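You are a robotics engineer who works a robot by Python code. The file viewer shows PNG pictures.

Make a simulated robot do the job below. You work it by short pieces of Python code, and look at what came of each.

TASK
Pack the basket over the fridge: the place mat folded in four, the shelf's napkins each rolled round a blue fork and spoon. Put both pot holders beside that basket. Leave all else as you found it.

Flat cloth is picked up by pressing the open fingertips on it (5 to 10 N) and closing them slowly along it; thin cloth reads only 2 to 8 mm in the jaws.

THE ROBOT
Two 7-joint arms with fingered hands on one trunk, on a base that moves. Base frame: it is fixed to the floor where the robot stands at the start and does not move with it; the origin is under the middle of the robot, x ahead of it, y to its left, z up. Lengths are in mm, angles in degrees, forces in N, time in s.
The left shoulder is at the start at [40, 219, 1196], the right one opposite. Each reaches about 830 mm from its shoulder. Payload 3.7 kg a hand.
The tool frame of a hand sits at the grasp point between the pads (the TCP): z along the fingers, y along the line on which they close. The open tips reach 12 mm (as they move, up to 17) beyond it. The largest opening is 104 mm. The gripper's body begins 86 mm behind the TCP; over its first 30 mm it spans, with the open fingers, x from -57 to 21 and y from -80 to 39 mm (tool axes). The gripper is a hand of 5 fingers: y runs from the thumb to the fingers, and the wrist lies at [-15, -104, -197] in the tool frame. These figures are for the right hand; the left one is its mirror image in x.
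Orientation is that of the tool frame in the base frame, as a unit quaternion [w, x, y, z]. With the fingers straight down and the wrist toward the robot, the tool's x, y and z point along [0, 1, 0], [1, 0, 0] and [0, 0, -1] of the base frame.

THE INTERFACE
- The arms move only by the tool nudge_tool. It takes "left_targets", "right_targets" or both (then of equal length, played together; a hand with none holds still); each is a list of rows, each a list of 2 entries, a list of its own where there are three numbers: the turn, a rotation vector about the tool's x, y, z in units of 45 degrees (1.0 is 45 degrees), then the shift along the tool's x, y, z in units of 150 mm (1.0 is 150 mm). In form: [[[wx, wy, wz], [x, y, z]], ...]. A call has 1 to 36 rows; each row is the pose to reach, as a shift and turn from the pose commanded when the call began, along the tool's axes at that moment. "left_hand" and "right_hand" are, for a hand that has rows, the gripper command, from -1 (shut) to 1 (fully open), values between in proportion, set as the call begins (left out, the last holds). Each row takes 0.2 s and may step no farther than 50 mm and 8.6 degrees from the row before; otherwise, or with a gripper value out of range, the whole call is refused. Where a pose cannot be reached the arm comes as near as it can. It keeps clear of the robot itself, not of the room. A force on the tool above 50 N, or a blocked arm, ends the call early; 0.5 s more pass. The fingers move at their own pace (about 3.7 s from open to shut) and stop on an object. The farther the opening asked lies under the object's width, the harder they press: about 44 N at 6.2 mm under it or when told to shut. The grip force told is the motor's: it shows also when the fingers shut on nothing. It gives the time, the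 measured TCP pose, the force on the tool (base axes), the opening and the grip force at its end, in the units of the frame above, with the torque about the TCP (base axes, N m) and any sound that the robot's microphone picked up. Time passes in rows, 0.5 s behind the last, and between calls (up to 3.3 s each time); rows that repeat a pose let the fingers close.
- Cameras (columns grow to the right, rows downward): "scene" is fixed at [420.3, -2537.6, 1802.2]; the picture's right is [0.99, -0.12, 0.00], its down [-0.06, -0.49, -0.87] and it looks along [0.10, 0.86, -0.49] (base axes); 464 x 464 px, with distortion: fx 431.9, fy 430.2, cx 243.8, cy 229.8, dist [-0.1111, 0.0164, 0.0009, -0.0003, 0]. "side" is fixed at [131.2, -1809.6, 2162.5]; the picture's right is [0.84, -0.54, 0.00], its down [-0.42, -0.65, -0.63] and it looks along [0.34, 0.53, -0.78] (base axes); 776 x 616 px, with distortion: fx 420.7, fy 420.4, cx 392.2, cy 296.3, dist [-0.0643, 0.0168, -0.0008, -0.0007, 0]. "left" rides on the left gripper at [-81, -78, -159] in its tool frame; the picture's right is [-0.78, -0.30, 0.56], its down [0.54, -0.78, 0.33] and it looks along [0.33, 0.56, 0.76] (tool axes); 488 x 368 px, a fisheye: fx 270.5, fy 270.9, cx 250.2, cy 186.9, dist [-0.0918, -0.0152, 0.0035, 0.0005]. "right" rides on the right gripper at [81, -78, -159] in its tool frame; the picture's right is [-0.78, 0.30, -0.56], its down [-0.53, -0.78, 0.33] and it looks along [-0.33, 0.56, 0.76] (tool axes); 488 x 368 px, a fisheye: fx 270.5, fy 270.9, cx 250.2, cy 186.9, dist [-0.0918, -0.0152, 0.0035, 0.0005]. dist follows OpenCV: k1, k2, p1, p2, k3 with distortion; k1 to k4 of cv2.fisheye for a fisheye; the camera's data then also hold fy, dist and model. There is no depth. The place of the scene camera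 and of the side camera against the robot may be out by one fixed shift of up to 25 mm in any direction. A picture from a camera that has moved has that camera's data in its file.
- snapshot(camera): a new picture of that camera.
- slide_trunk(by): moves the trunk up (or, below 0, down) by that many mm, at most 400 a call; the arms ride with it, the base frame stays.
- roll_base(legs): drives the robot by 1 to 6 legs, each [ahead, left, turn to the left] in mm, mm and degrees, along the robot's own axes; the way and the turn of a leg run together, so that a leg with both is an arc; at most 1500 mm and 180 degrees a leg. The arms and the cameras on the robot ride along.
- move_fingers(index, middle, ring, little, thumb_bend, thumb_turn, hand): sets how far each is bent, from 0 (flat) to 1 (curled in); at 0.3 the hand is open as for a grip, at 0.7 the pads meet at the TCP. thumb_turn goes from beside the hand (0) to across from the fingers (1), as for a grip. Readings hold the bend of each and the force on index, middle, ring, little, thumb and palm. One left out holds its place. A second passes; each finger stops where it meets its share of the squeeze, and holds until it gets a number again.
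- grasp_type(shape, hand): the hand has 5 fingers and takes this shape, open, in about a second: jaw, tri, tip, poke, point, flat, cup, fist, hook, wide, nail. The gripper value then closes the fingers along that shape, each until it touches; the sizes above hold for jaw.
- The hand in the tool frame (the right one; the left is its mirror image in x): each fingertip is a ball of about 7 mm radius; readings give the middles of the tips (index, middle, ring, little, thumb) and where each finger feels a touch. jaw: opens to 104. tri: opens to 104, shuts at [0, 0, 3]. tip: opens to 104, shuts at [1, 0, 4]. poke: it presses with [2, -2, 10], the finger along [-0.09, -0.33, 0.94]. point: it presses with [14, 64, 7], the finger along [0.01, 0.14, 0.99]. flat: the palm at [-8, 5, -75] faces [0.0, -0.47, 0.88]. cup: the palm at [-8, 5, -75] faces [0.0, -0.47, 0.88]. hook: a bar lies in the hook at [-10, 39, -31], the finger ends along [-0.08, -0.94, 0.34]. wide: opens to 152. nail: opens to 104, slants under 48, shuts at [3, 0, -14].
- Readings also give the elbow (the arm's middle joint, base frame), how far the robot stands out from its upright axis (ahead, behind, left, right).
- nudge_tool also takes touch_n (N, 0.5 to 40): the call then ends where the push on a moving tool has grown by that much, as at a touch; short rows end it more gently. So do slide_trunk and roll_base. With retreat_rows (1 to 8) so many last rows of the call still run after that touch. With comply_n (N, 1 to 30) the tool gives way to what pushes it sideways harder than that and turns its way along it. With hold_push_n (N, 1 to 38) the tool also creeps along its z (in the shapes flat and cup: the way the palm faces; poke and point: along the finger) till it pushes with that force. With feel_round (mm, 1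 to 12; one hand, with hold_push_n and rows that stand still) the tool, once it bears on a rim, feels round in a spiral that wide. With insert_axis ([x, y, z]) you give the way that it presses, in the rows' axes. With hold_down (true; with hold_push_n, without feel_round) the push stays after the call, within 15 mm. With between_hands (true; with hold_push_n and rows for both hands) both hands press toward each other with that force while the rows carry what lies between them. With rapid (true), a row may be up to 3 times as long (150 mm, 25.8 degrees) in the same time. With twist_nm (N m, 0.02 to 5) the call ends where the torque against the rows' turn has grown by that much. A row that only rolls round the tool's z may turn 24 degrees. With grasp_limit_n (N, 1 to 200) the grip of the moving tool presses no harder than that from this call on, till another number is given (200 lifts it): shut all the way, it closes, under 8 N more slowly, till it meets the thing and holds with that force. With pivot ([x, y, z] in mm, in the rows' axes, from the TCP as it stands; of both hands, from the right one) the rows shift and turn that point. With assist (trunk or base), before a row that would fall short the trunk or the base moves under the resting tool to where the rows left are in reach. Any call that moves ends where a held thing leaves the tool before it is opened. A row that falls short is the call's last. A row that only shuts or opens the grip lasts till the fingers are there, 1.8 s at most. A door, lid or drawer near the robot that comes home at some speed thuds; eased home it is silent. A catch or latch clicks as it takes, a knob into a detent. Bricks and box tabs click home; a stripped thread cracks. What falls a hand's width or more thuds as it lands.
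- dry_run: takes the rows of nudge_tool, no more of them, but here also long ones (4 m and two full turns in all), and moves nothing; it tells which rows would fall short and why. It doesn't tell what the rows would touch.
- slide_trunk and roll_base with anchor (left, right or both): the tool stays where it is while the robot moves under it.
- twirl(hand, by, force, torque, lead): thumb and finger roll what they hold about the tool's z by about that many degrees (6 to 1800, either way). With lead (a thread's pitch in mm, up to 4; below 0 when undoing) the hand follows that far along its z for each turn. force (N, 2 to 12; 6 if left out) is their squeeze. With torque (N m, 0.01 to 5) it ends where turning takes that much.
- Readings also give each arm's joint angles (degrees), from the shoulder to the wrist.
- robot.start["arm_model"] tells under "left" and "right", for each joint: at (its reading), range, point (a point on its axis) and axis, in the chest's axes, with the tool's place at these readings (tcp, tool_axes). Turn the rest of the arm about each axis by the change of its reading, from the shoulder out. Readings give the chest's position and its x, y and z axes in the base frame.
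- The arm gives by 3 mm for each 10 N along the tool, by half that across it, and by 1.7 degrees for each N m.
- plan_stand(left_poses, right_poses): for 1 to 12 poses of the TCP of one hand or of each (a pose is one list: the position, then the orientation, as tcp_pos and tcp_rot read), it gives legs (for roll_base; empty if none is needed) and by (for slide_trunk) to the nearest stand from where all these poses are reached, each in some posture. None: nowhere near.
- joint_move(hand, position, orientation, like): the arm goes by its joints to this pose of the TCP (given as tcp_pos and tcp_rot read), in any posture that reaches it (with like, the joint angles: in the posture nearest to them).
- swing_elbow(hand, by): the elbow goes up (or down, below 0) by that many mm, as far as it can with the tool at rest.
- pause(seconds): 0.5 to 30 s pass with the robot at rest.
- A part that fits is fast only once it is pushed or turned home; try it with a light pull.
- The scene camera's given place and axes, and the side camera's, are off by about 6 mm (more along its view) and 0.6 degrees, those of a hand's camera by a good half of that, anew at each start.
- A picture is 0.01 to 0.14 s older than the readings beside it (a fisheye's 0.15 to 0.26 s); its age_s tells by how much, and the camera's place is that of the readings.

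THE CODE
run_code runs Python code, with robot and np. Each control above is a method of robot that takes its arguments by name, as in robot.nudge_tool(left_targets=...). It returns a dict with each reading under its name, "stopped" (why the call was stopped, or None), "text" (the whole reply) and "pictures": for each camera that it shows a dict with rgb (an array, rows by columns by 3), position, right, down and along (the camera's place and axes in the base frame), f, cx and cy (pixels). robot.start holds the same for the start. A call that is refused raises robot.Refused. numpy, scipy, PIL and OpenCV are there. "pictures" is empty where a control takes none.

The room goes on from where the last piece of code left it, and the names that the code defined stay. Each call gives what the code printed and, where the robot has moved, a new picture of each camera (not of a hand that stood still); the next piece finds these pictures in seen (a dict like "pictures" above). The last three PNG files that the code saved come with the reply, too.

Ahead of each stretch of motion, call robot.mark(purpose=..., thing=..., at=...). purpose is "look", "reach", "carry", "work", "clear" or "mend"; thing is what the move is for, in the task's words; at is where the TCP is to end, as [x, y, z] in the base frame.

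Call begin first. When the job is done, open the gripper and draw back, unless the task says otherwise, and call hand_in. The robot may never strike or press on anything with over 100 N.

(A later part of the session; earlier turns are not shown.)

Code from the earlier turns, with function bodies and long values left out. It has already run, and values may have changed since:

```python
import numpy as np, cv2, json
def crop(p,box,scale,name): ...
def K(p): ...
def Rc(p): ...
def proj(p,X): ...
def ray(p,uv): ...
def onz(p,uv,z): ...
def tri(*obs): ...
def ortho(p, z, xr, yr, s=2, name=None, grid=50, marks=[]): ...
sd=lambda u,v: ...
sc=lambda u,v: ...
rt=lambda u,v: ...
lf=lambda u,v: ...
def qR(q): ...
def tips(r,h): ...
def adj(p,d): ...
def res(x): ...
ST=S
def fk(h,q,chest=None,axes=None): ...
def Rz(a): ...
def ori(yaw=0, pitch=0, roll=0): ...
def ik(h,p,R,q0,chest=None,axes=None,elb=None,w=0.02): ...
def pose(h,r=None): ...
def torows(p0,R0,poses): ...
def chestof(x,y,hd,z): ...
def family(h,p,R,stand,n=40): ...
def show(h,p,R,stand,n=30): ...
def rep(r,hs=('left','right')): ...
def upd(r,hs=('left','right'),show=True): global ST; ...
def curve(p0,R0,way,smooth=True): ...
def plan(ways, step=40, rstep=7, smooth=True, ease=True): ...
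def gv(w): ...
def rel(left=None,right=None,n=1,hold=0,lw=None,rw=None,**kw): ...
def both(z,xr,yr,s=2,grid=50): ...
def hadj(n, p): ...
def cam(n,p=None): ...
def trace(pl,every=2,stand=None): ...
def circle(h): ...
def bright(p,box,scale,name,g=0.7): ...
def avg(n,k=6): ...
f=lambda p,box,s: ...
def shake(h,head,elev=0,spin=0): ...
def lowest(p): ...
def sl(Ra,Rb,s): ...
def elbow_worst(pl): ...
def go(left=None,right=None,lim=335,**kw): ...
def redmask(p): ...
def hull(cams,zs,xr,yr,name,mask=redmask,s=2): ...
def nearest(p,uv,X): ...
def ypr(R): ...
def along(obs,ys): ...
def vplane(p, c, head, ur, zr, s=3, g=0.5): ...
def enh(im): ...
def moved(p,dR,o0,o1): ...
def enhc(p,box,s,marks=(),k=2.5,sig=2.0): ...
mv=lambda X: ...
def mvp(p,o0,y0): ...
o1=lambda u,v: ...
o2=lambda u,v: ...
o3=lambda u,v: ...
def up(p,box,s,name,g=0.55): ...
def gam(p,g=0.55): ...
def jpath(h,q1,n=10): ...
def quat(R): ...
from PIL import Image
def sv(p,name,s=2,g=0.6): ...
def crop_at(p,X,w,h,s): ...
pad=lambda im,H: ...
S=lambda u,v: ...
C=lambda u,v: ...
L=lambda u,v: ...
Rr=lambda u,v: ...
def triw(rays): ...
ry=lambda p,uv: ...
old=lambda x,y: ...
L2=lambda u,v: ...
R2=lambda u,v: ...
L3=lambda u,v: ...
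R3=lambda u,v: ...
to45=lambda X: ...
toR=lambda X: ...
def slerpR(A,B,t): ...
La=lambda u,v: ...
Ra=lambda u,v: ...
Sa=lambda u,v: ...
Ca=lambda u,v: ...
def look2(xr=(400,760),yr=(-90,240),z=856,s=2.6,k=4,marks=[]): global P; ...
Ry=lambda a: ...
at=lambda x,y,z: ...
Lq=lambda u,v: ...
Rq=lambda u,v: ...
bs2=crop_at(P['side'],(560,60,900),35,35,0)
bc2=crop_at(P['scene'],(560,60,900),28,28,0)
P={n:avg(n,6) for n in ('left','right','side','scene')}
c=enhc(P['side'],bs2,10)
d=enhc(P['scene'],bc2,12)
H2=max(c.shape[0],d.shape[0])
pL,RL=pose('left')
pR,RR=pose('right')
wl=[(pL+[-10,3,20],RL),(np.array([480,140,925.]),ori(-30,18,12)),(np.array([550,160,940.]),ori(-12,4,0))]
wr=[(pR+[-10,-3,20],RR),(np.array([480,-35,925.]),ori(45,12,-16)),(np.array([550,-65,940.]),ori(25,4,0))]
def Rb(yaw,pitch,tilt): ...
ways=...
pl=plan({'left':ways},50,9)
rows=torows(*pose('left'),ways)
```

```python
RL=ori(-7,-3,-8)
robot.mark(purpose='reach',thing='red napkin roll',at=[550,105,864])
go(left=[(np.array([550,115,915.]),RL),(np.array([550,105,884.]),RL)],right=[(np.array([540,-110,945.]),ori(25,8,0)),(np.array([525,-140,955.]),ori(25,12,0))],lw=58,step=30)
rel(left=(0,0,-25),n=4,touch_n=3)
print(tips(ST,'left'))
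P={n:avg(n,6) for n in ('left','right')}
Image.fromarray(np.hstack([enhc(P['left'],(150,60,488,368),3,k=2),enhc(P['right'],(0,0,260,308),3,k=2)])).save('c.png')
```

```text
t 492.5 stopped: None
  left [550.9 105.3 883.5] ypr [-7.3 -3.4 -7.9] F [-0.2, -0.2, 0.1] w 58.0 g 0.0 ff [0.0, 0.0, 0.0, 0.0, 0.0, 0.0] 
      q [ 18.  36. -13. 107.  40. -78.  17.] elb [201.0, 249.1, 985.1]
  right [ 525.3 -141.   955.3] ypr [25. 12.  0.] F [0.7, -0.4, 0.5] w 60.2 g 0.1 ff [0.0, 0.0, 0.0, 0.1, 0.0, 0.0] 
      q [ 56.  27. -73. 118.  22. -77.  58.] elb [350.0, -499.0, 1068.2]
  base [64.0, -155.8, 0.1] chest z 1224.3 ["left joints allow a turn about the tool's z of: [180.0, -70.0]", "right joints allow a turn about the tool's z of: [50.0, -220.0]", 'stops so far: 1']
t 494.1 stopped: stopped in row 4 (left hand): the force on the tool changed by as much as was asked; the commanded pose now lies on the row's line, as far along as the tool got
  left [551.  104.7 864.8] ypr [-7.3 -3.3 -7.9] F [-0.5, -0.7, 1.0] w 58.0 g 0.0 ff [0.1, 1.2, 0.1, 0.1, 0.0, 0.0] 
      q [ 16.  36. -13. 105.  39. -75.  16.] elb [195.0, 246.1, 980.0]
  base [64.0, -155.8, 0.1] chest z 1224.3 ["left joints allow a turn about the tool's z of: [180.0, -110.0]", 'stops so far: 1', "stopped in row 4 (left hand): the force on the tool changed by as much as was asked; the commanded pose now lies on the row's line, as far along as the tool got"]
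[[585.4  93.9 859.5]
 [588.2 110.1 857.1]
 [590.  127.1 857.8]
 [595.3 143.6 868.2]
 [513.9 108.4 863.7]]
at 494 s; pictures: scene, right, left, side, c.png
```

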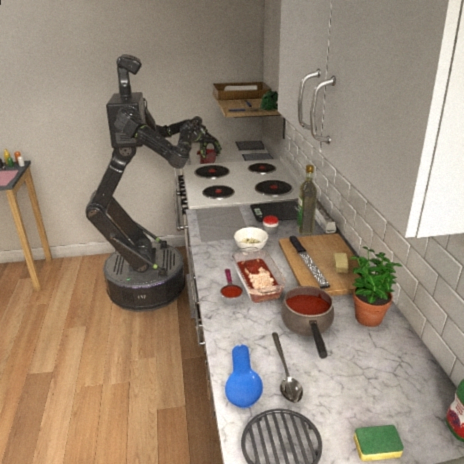

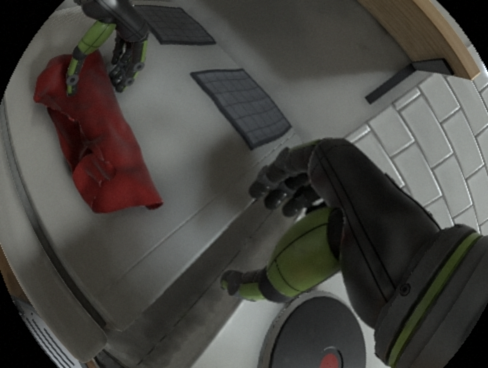

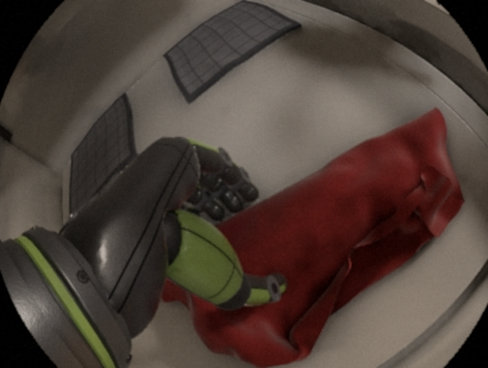

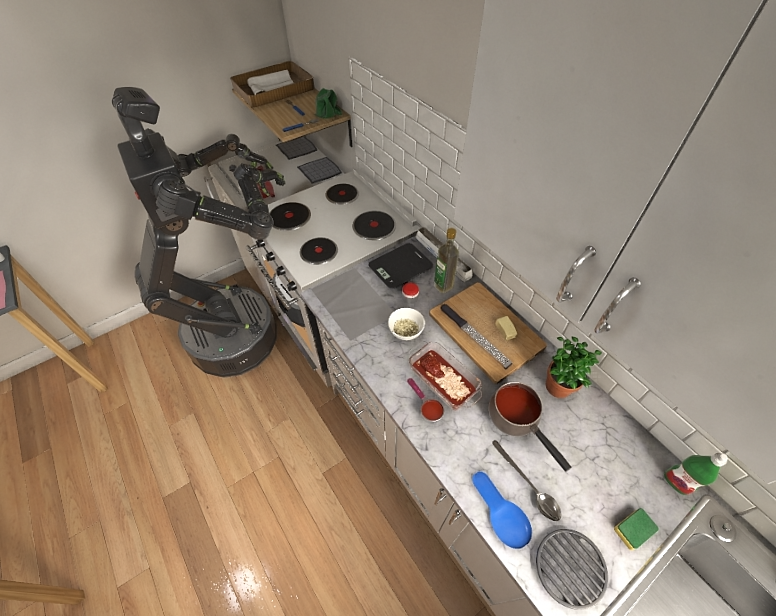

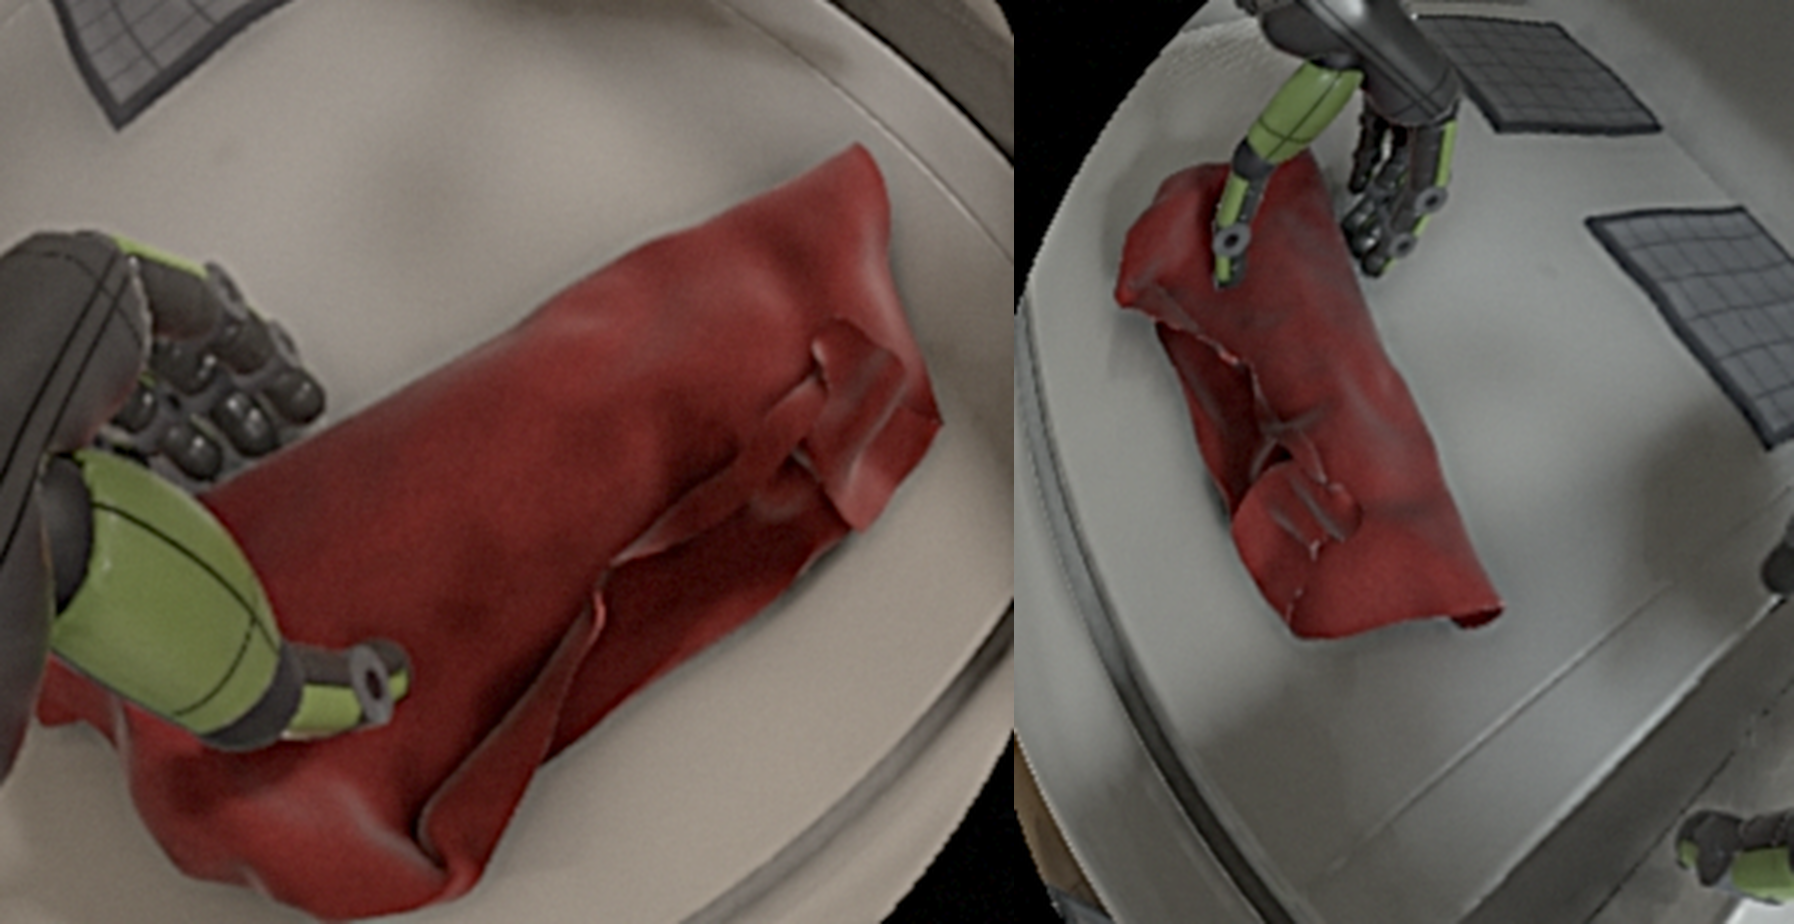

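```python
p,R0=pose('left')
go(left=[(p+[0,0,-2.0],ori(-7,0.8,-7))],step=5,ease=False)
print(tips(ST,'left'))
rel(left=(0,0,0),hold=8,lw=0,grasp_limit_n=15)
print(tips(ST,'left'))
P={n:avg(n,6) for n in ('left','right')}
Image.fromarray(np.hstack([enhc(P['left'],(150,60,488,368),3,k=2),enhc(P['right'],(0,0,260,308),3,k=2)])).save('c.png')
```

```text
t 494.9 stopped: None
  left [550.3 105.6 862.6] ypr [-6.9  0.8 -7. ] F [-0.2, 0.0, -0.2] w 58.2 g 0.0 ff [0.1, 0.0, 0.0, 0.0, 0.0, 0.1] 
      q [ 13.  36. -12. 108.  36. -71.  17.] elb [179.1, 246.0, 976.0]
  base [64.0, -155.8, 0.1] chest z 1224.3 ["left joints allow a turn about the tool's z of: [190.0, -110.0]", 'stops so far: 1']
[[585.   95.1 859.8]
 [588.1 111.3 858.1]
 [589.6 128.3 858.7]
 [593.9 144.8 869.5]
 [513.4 109.  858.8]]
t 499.6 stopped: None
  left [550.8 105.2 864.7] ypr [-6.8  1.  -7. ] F [0.4, -0.6, 4.0] w 8.5 g 15.1 ff [0.9, 2.8, 2.1, 0.0, 4.8, 0.1] 
      q [ 13.  36. -12. 108.  36. -71.  17.] elb [180.2, 246.9, 976.0]
  base [64.0, -155.8, 0.1] chest z 1224.3 ["left joints allow a turn about the tool's z of: [190.0, -110.0]", 'stops so far: 1']
[[562.   98.4 860.8]
 [559.9 117.1 857.2]
 [557.3 132.9 860.7]
 [557.9 149.3 870.8]
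 [515.4 104.9 860.8]]
at 500 s; pictures: scene, left, side, c.png
```

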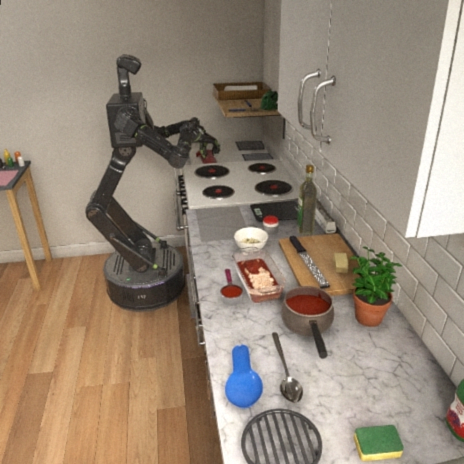

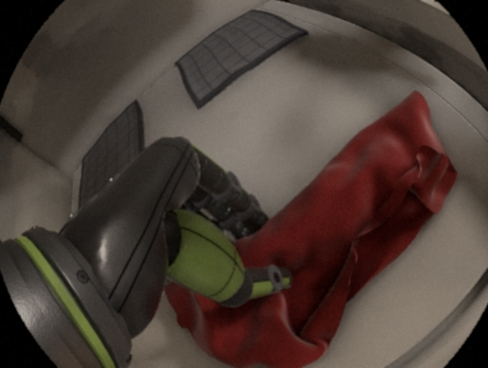

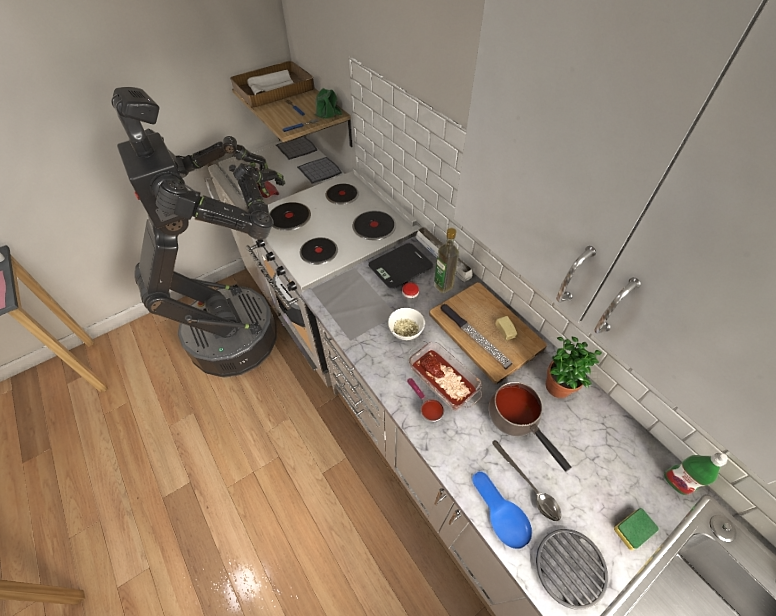

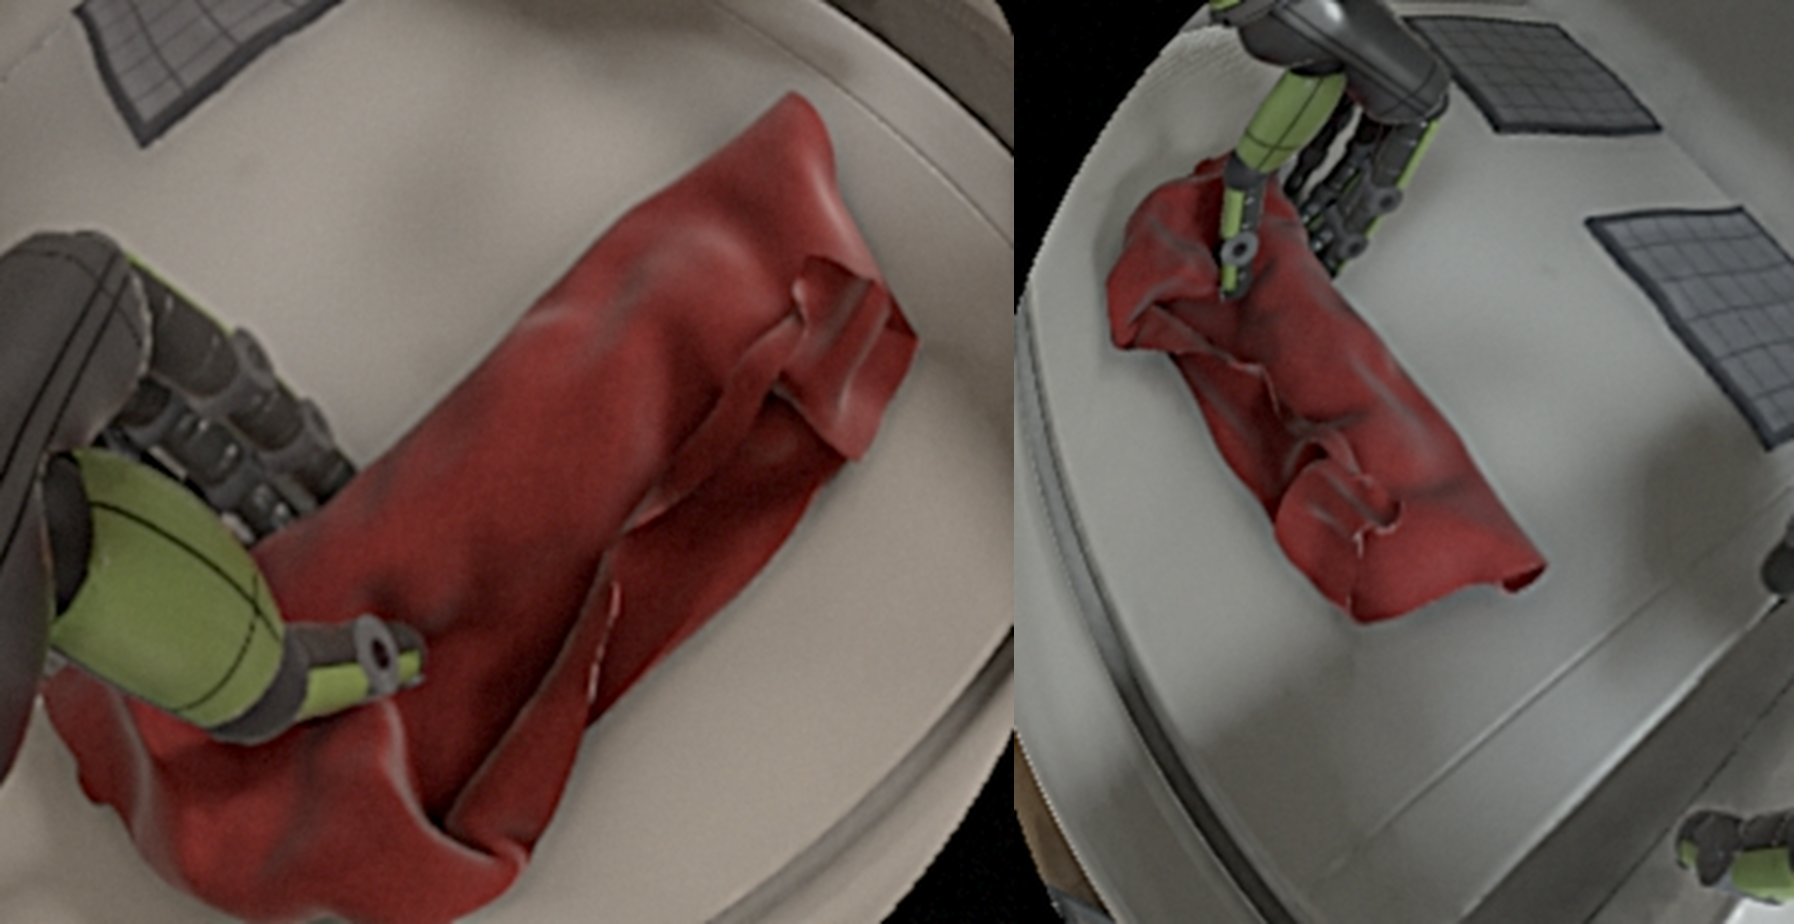

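```python
robot.mark(purpose='work',thing='red napkin roll',at=[555,105,925])
p,R0=pose('left')
go(left=[(p+[0,0,8],R0),(p+[2,0,25],R0)],step=6,ease=False,hold=1)
print(tips(ST,'left'))
P={n:avg(n,6) for n in ('left','right')}
Image.fromarray(np.hstack([enhc(P['left'],(150,60,488,368),3,k=2),enhc(P['right'],(0,0,260,308),3,k=2)])).save('c.png')
```

```text
t 501.5 stopped: None
  left [552.5 105.9 887. ] ypr [-6.8  0.9 -6.9] F [-0.5, -0.3, -0.9] w 4.3 g 14.9 ff [1.1, 0.7, 2.0, 0.0, 5.8, 0.0] 
      q [ 15.  37. -12. 110.  38. -74.  18.] elb [189.1, 250.0, 981.9]
  base [64.0, -155.8, 0.1] chest z 1224.3 ["left joints allow a turn about the tool's z of: [190.0, -100.0]", 'stops so far: 1']
[[563.9 100.4 881.3]
 [562.8 117.2 878.4]
 [558.5 133.6 883.5]
 [559.6 150.  893.2]
 [517.4 105.5 882.5]]
at 502 s; pictures: scene, left, side, c.png
```

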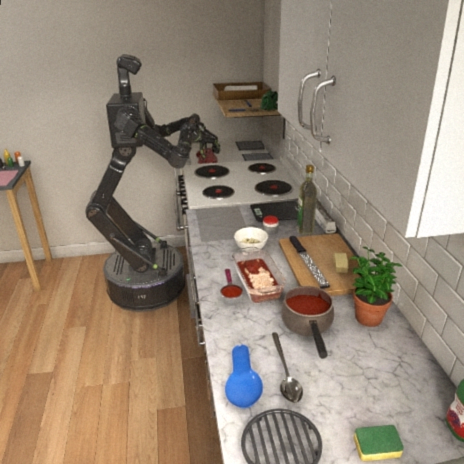

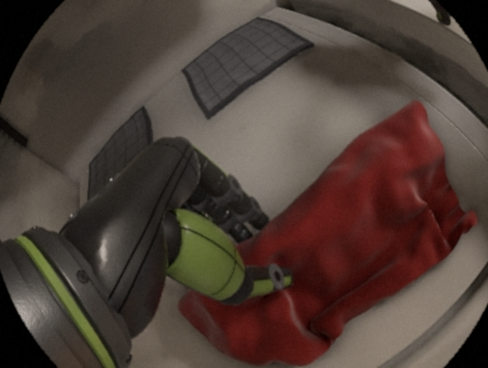

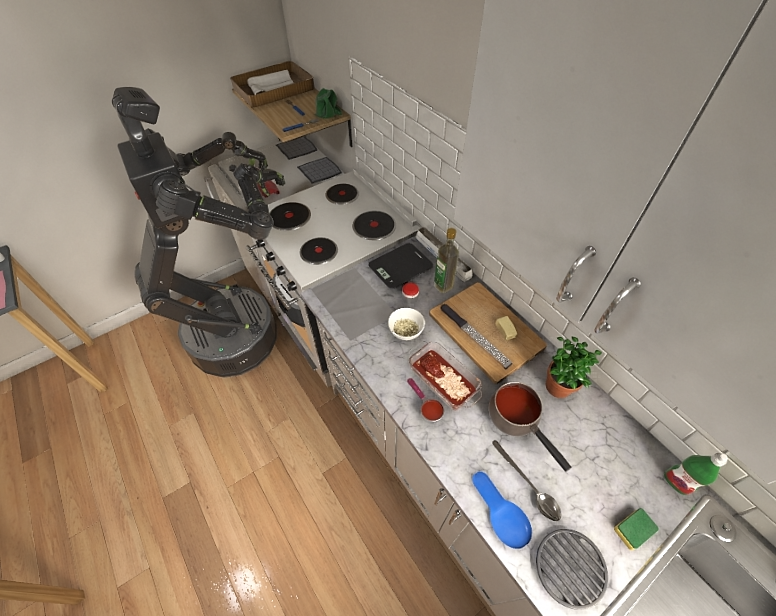

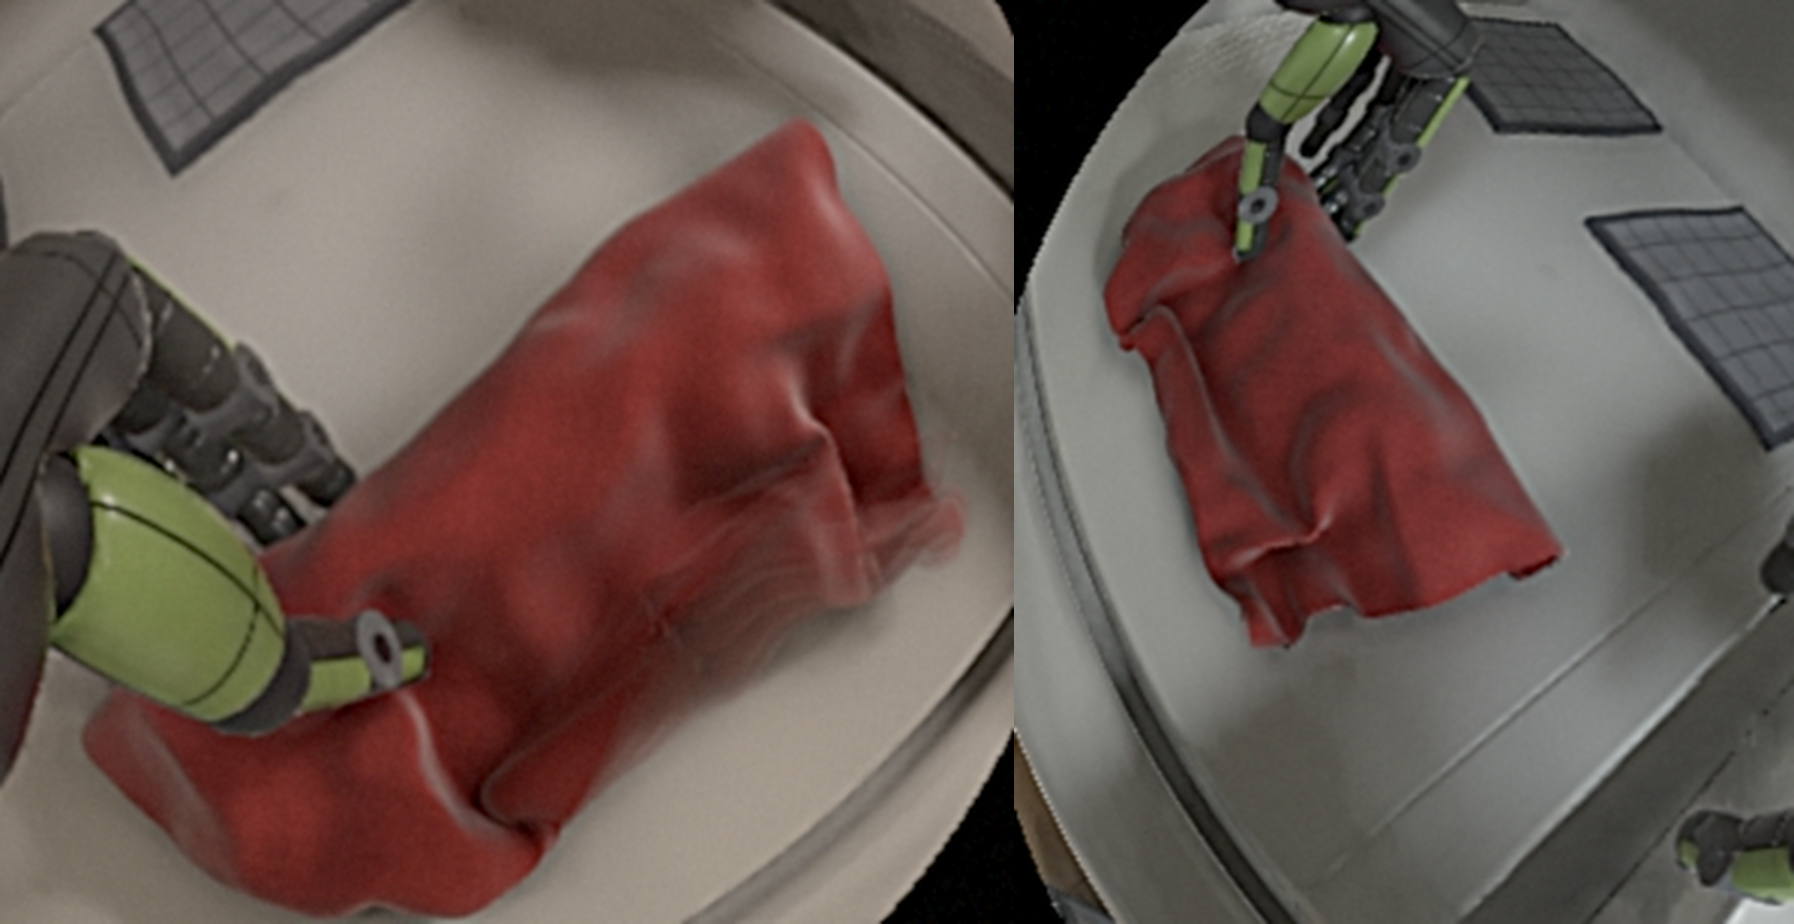

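```python
R1=ori(-2,25,-7)
go(left=[(np.array([565,105,920.]),ori(-4,13,-7)),(np.array([580,105,955.]),R1)],step=12,rstep=4,hold=2)
print(tips(ST,'left'))
P={n:avg(n,4) for n in ('left','right','scene','side')}
P={n:avg(n,6) for n in ('left','right','scene','side')}
Image.fromarray(np.hstack([enhc(P['left'],(150,60,488,368),3,k=2),enhc(P['right'],(0,0,260,308),3,k=2)])).save('c.png')
c=enhc(P['side'],bs2,10); d=enhc(P['scene'],bc2,12); H2=max(c.shape[0],d.shape[0])
Image.fromarray(np.hstack([pad(c,H2),pad(d,H2)])).save('s.png')
```

```text
t 506.2 stopped: None
  left [579.9 104.9 955.4] ypr [ 1.2 24.9 -7.7] F [-0.1, -0.1, -0.6] w 0.0 g 15.1 ff [0.0, 0.0, 0.0, 0.1, 0.0, 0.0] 
      q [  6.  32.  -5. 121.  20. -59.  25.] elb [152.9, 231.0, 959.0]
  base [64.0, -155.8, 0.1] chest z 1224.3 ["left joints allow a turn about the tool's z of: [220.0, -100.0]", 'stops so far: 1']
[[584.5  99.5 953.6]
 [579.3 114.6 950.3]
 [581.4 131.5 953.8]
 [578.3 149.6 961.3]
 [570.2 101.5 949.7]]
at 506 s; pictures: scene, left, side, c.png, s.png
```

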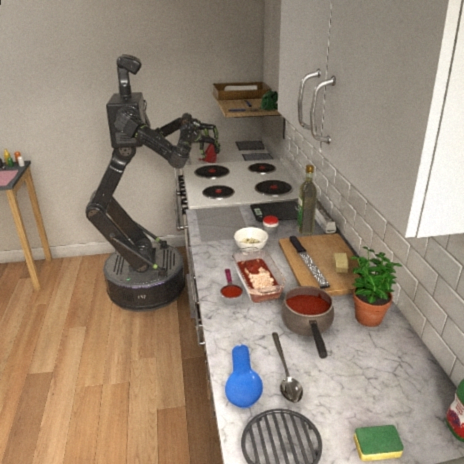

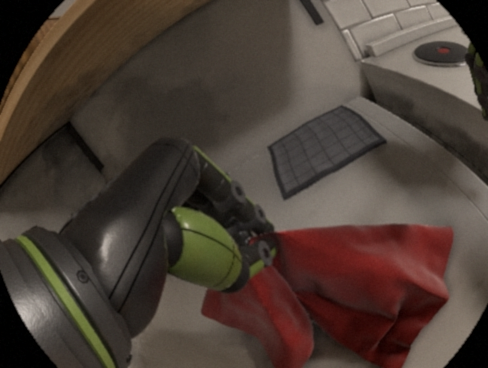

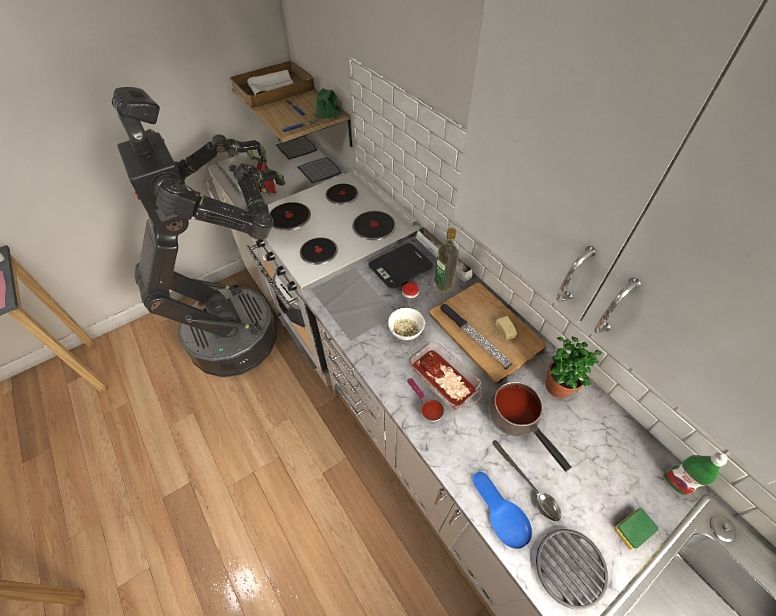

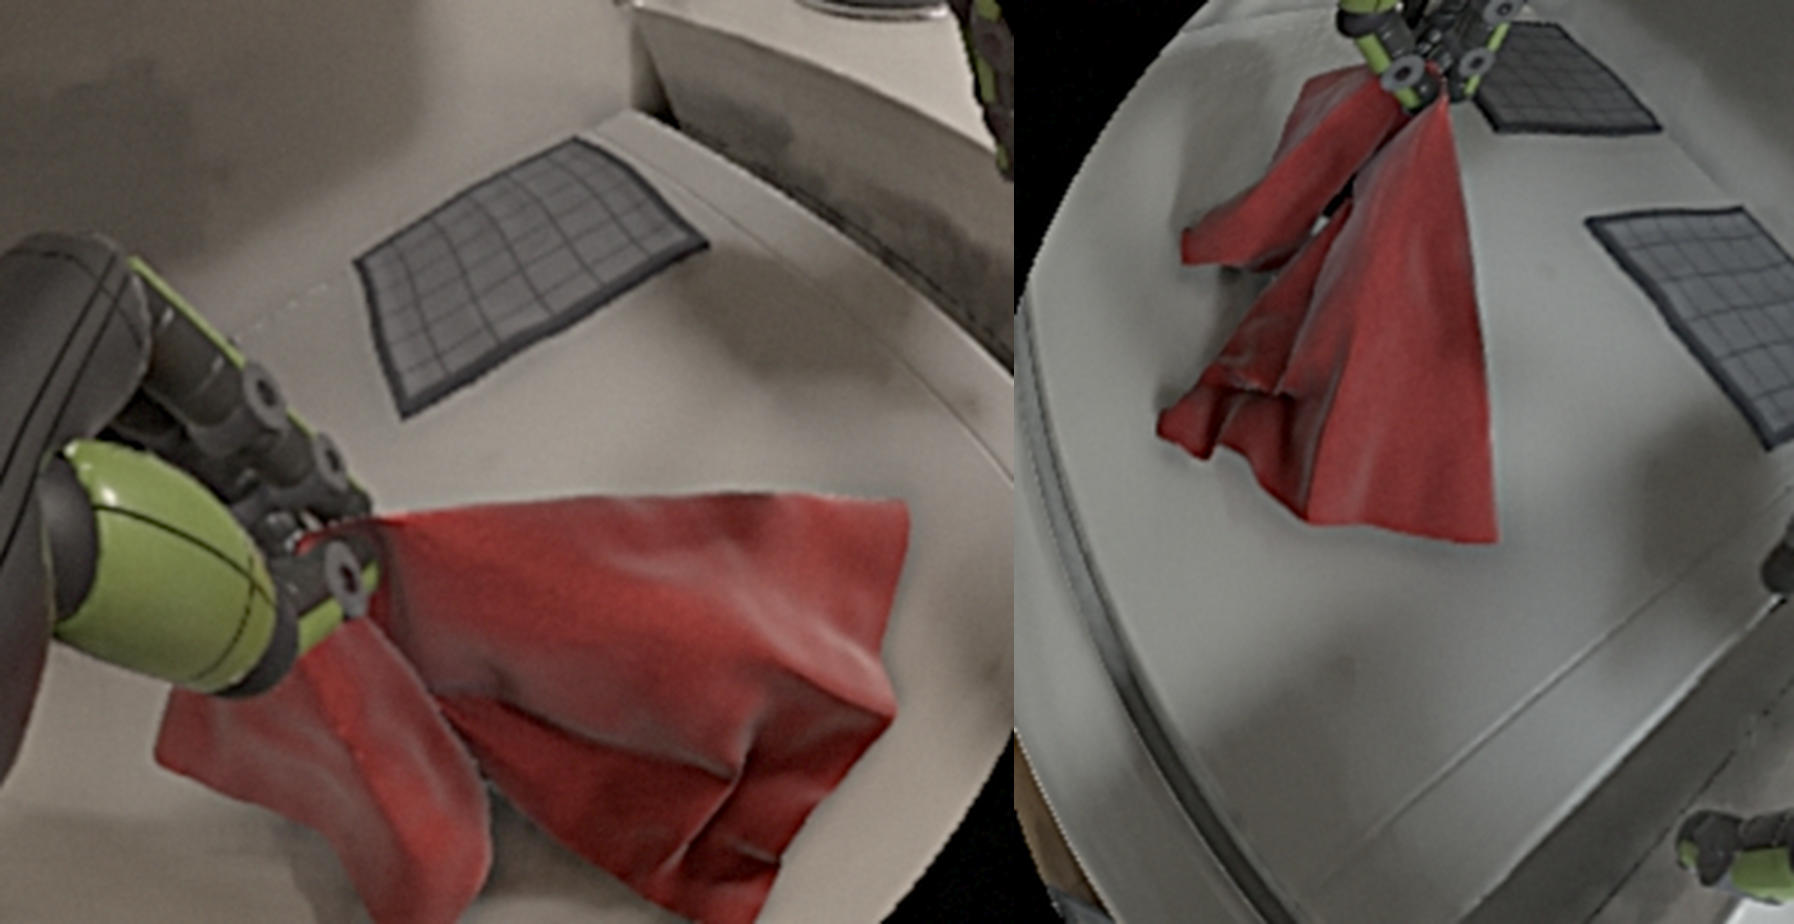

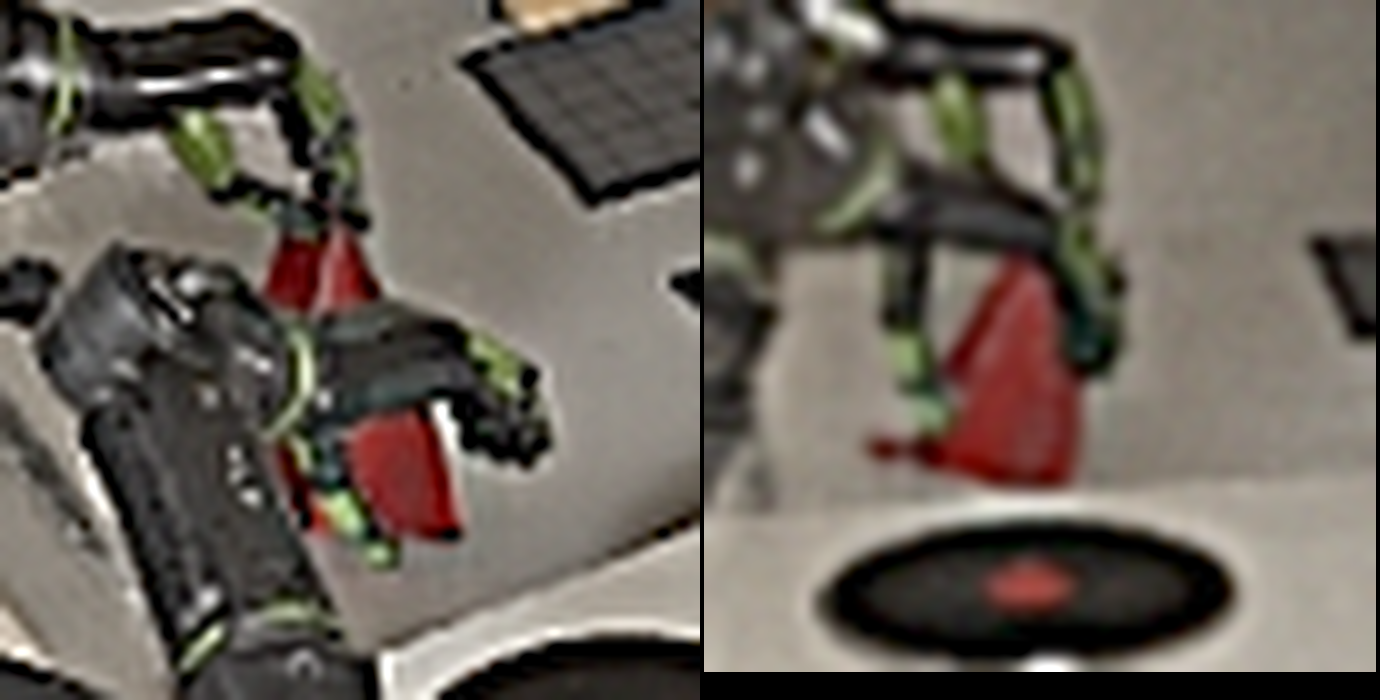

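```python
robot.mark(purpose='mend',thing='red napkin roll',at=[552,105,880])
go(left=[(np.array([566,105,920.]),ori(-3,12,-6)),(np.array([553,105,893.]),ori(-4,2,-4))],step=10,rstep=4,hold=1)
P={n:avg(n,4) for n in ('left','right')}
Image.fromarray(np.hstack([enhc(P['left'],(150,60,488,368),3,k=2),enhc(P['right'],(0,0,260,308),3,k=2)])).save('c.png')
```

```text
t 508.5 stopped: None
  left [553.1 104.1 893.3] ypr [-3.9  1.8 -4.2] F [-0.1, -0.2, 0.3] w 0.0 g 15.2 ff [0.0, 0.0, 0.0, 0.1, 0.0, 0.0] 
      q [ 15.  35. -13. 112.  31. -77.  22.] elb [191.0, 243.1, 977.9]
  base [64.0, -155.8, 0.1] chest z 1224.3 ["left joints allow a turn about the tool's z of: [200.0, -100.0]", 'stops so far: 1']
at 509 s; pictures: scene, left, side, c.png
```

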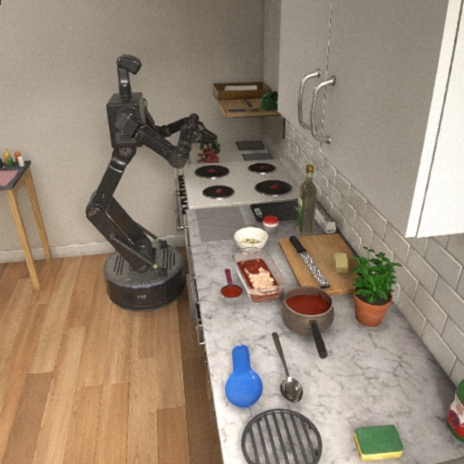

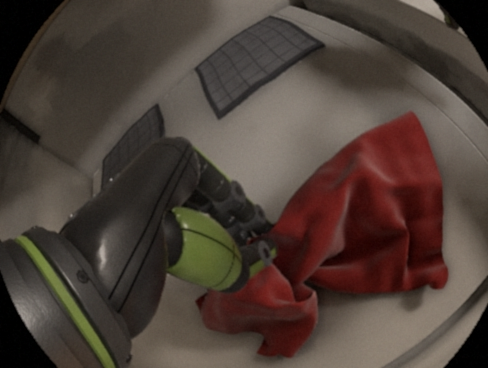

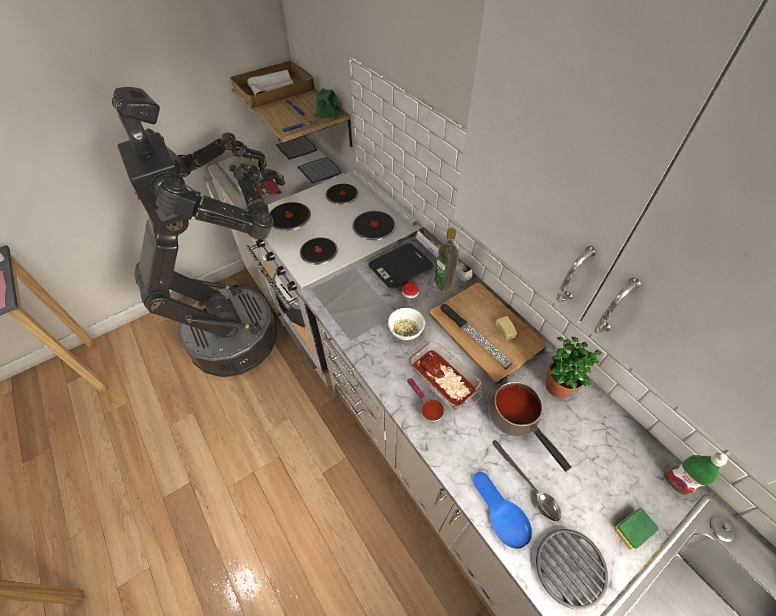

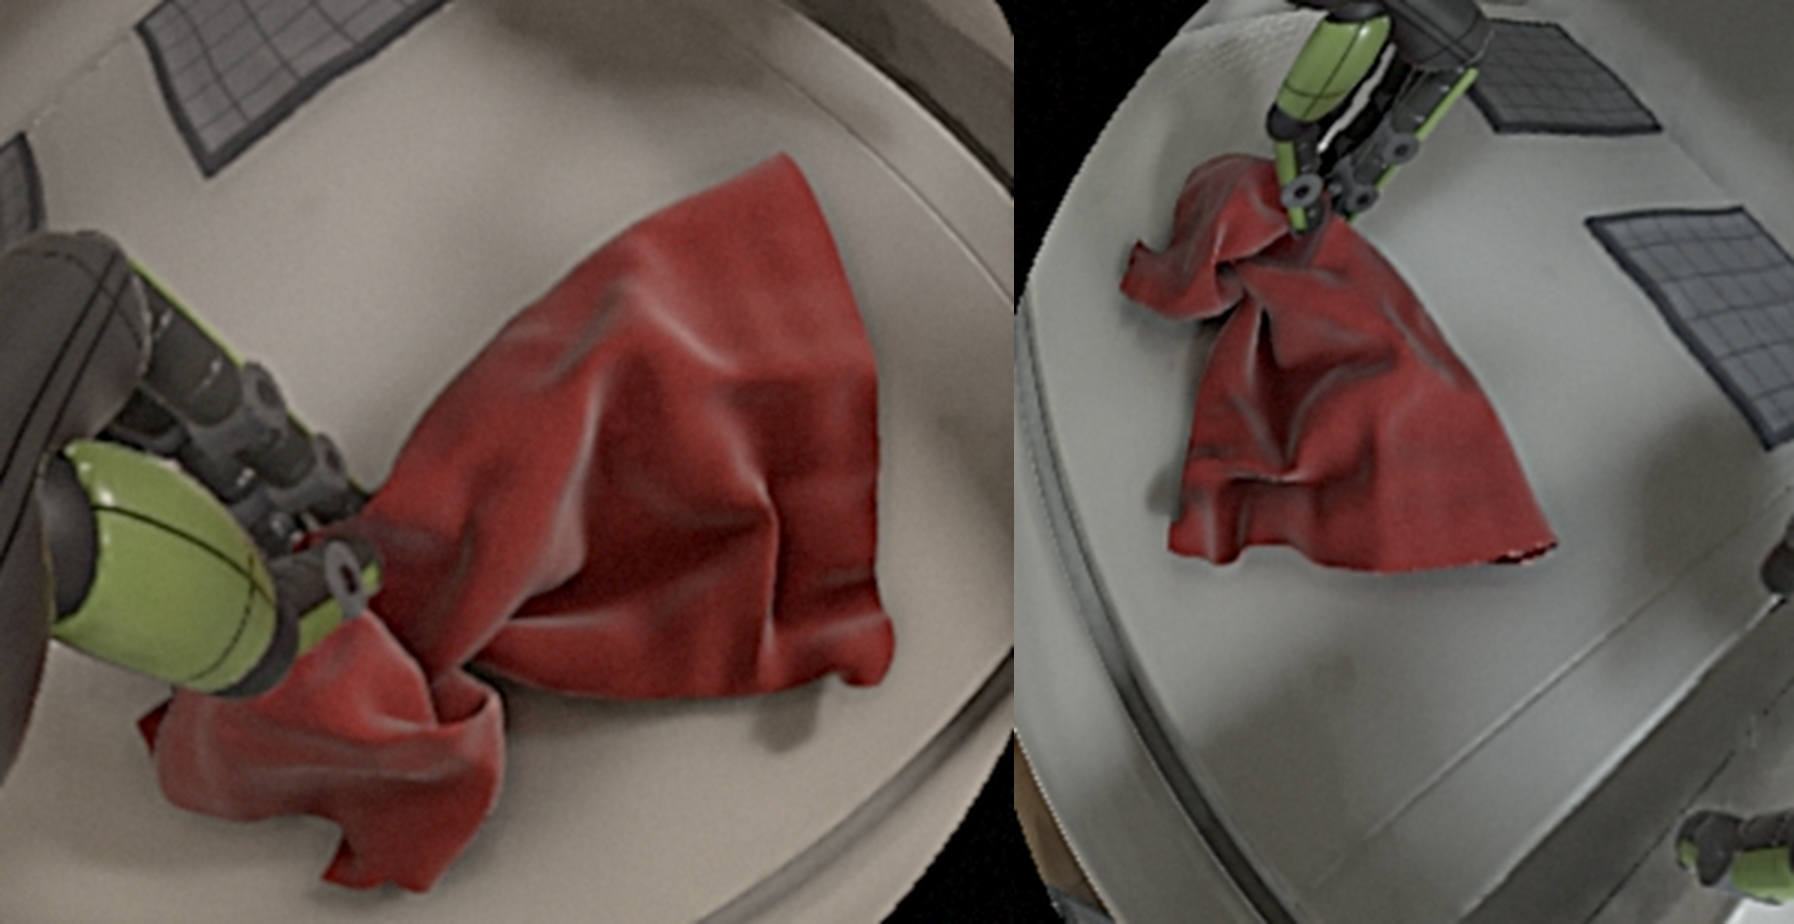

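```python
rel(left=(0,0,-9),n=1)
rel(left=(0,0,0),hold=3,lw=34)
robot.mark(purpose='clear',thing='red napkin roll',at=[555,150,945])
p,R0=pose('left')
go(left=[(p+[0,2,30],R0),(np.array([556,150,945.]),ori(-10,3,0))],lw=58,step=25,hold=1)
look2((410,640),(-90,230),865,3,8)
Image.fromarray(np.hstack([enhc(P['left'],(200,80,488,368),3.3,k=2.5),enhc(P['right'],(0,0,260,288),3.3,k=2.5)])).save('c.png')
print(P['left']['position'],P['right']['position'])
```

```text
t 509.3 stopped: None
  left [552.9 105.2 883.2] ypr [-3.9  1.8 -4.2] F [0.0, -0.1, 0.2] w 0.0 g 15.0 ff [0.1, 0.0, 0.0, 0.0, 0.0, 0.0] 
      q [ 14.  35. -13. 111.  31. -76.  21.] elb [187.0, 243.2, 975.2]
  base [64.0, -155.8, 0.1] chest z 1224.3 ["left joints allow a turn about the tool's z of: [200.0, -100.0]", 'stops so far: 1']
t 511.1 stopped: None
  left [553.  104.8 883.5] ypr [-3.9  1.8 -4.2] F [-0.1, -0.1, 0.2] w 32.8 g 0.1 ff [0.0, 0.0, 0.1, 0.0, 0.0, 0.0] 
      q [ 14.  35. -13. 112.  31. -76.  21.] elb [186.8, 242.0, 975.1]
  base [64.0, -155.8, 0.1] chest z 1224.3 ["left joints allow a turn about the tool's z of: [200.0, -100.0]", 'stops so far: 1']
t 512.5 stopped: None
  left [556.4 150.1 946.1] ypr [-9.7  3.2  0.1] F [-0.5, -0.2, -0.1] w 57.8 g 0.0 ff [0.0, 0.0, 0.0, 0.0, 0.0, 0.0] 
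      q [ 19.  43.  -8. 113.  41. -80.  13.] elb [198.0, 277.0, 1008.8]
  base [64.0, -155.8, 0.1] chest z 1224.3 ["left joints allow a turn about the tool's z of: [190.0, -110.0]", 'stops so far: 1']
[ 456.8   84.3 1099.8] [ 391.8 -113.  1094.1]
at 513 s; pictures: scene, left, side, o.png, c.png
```

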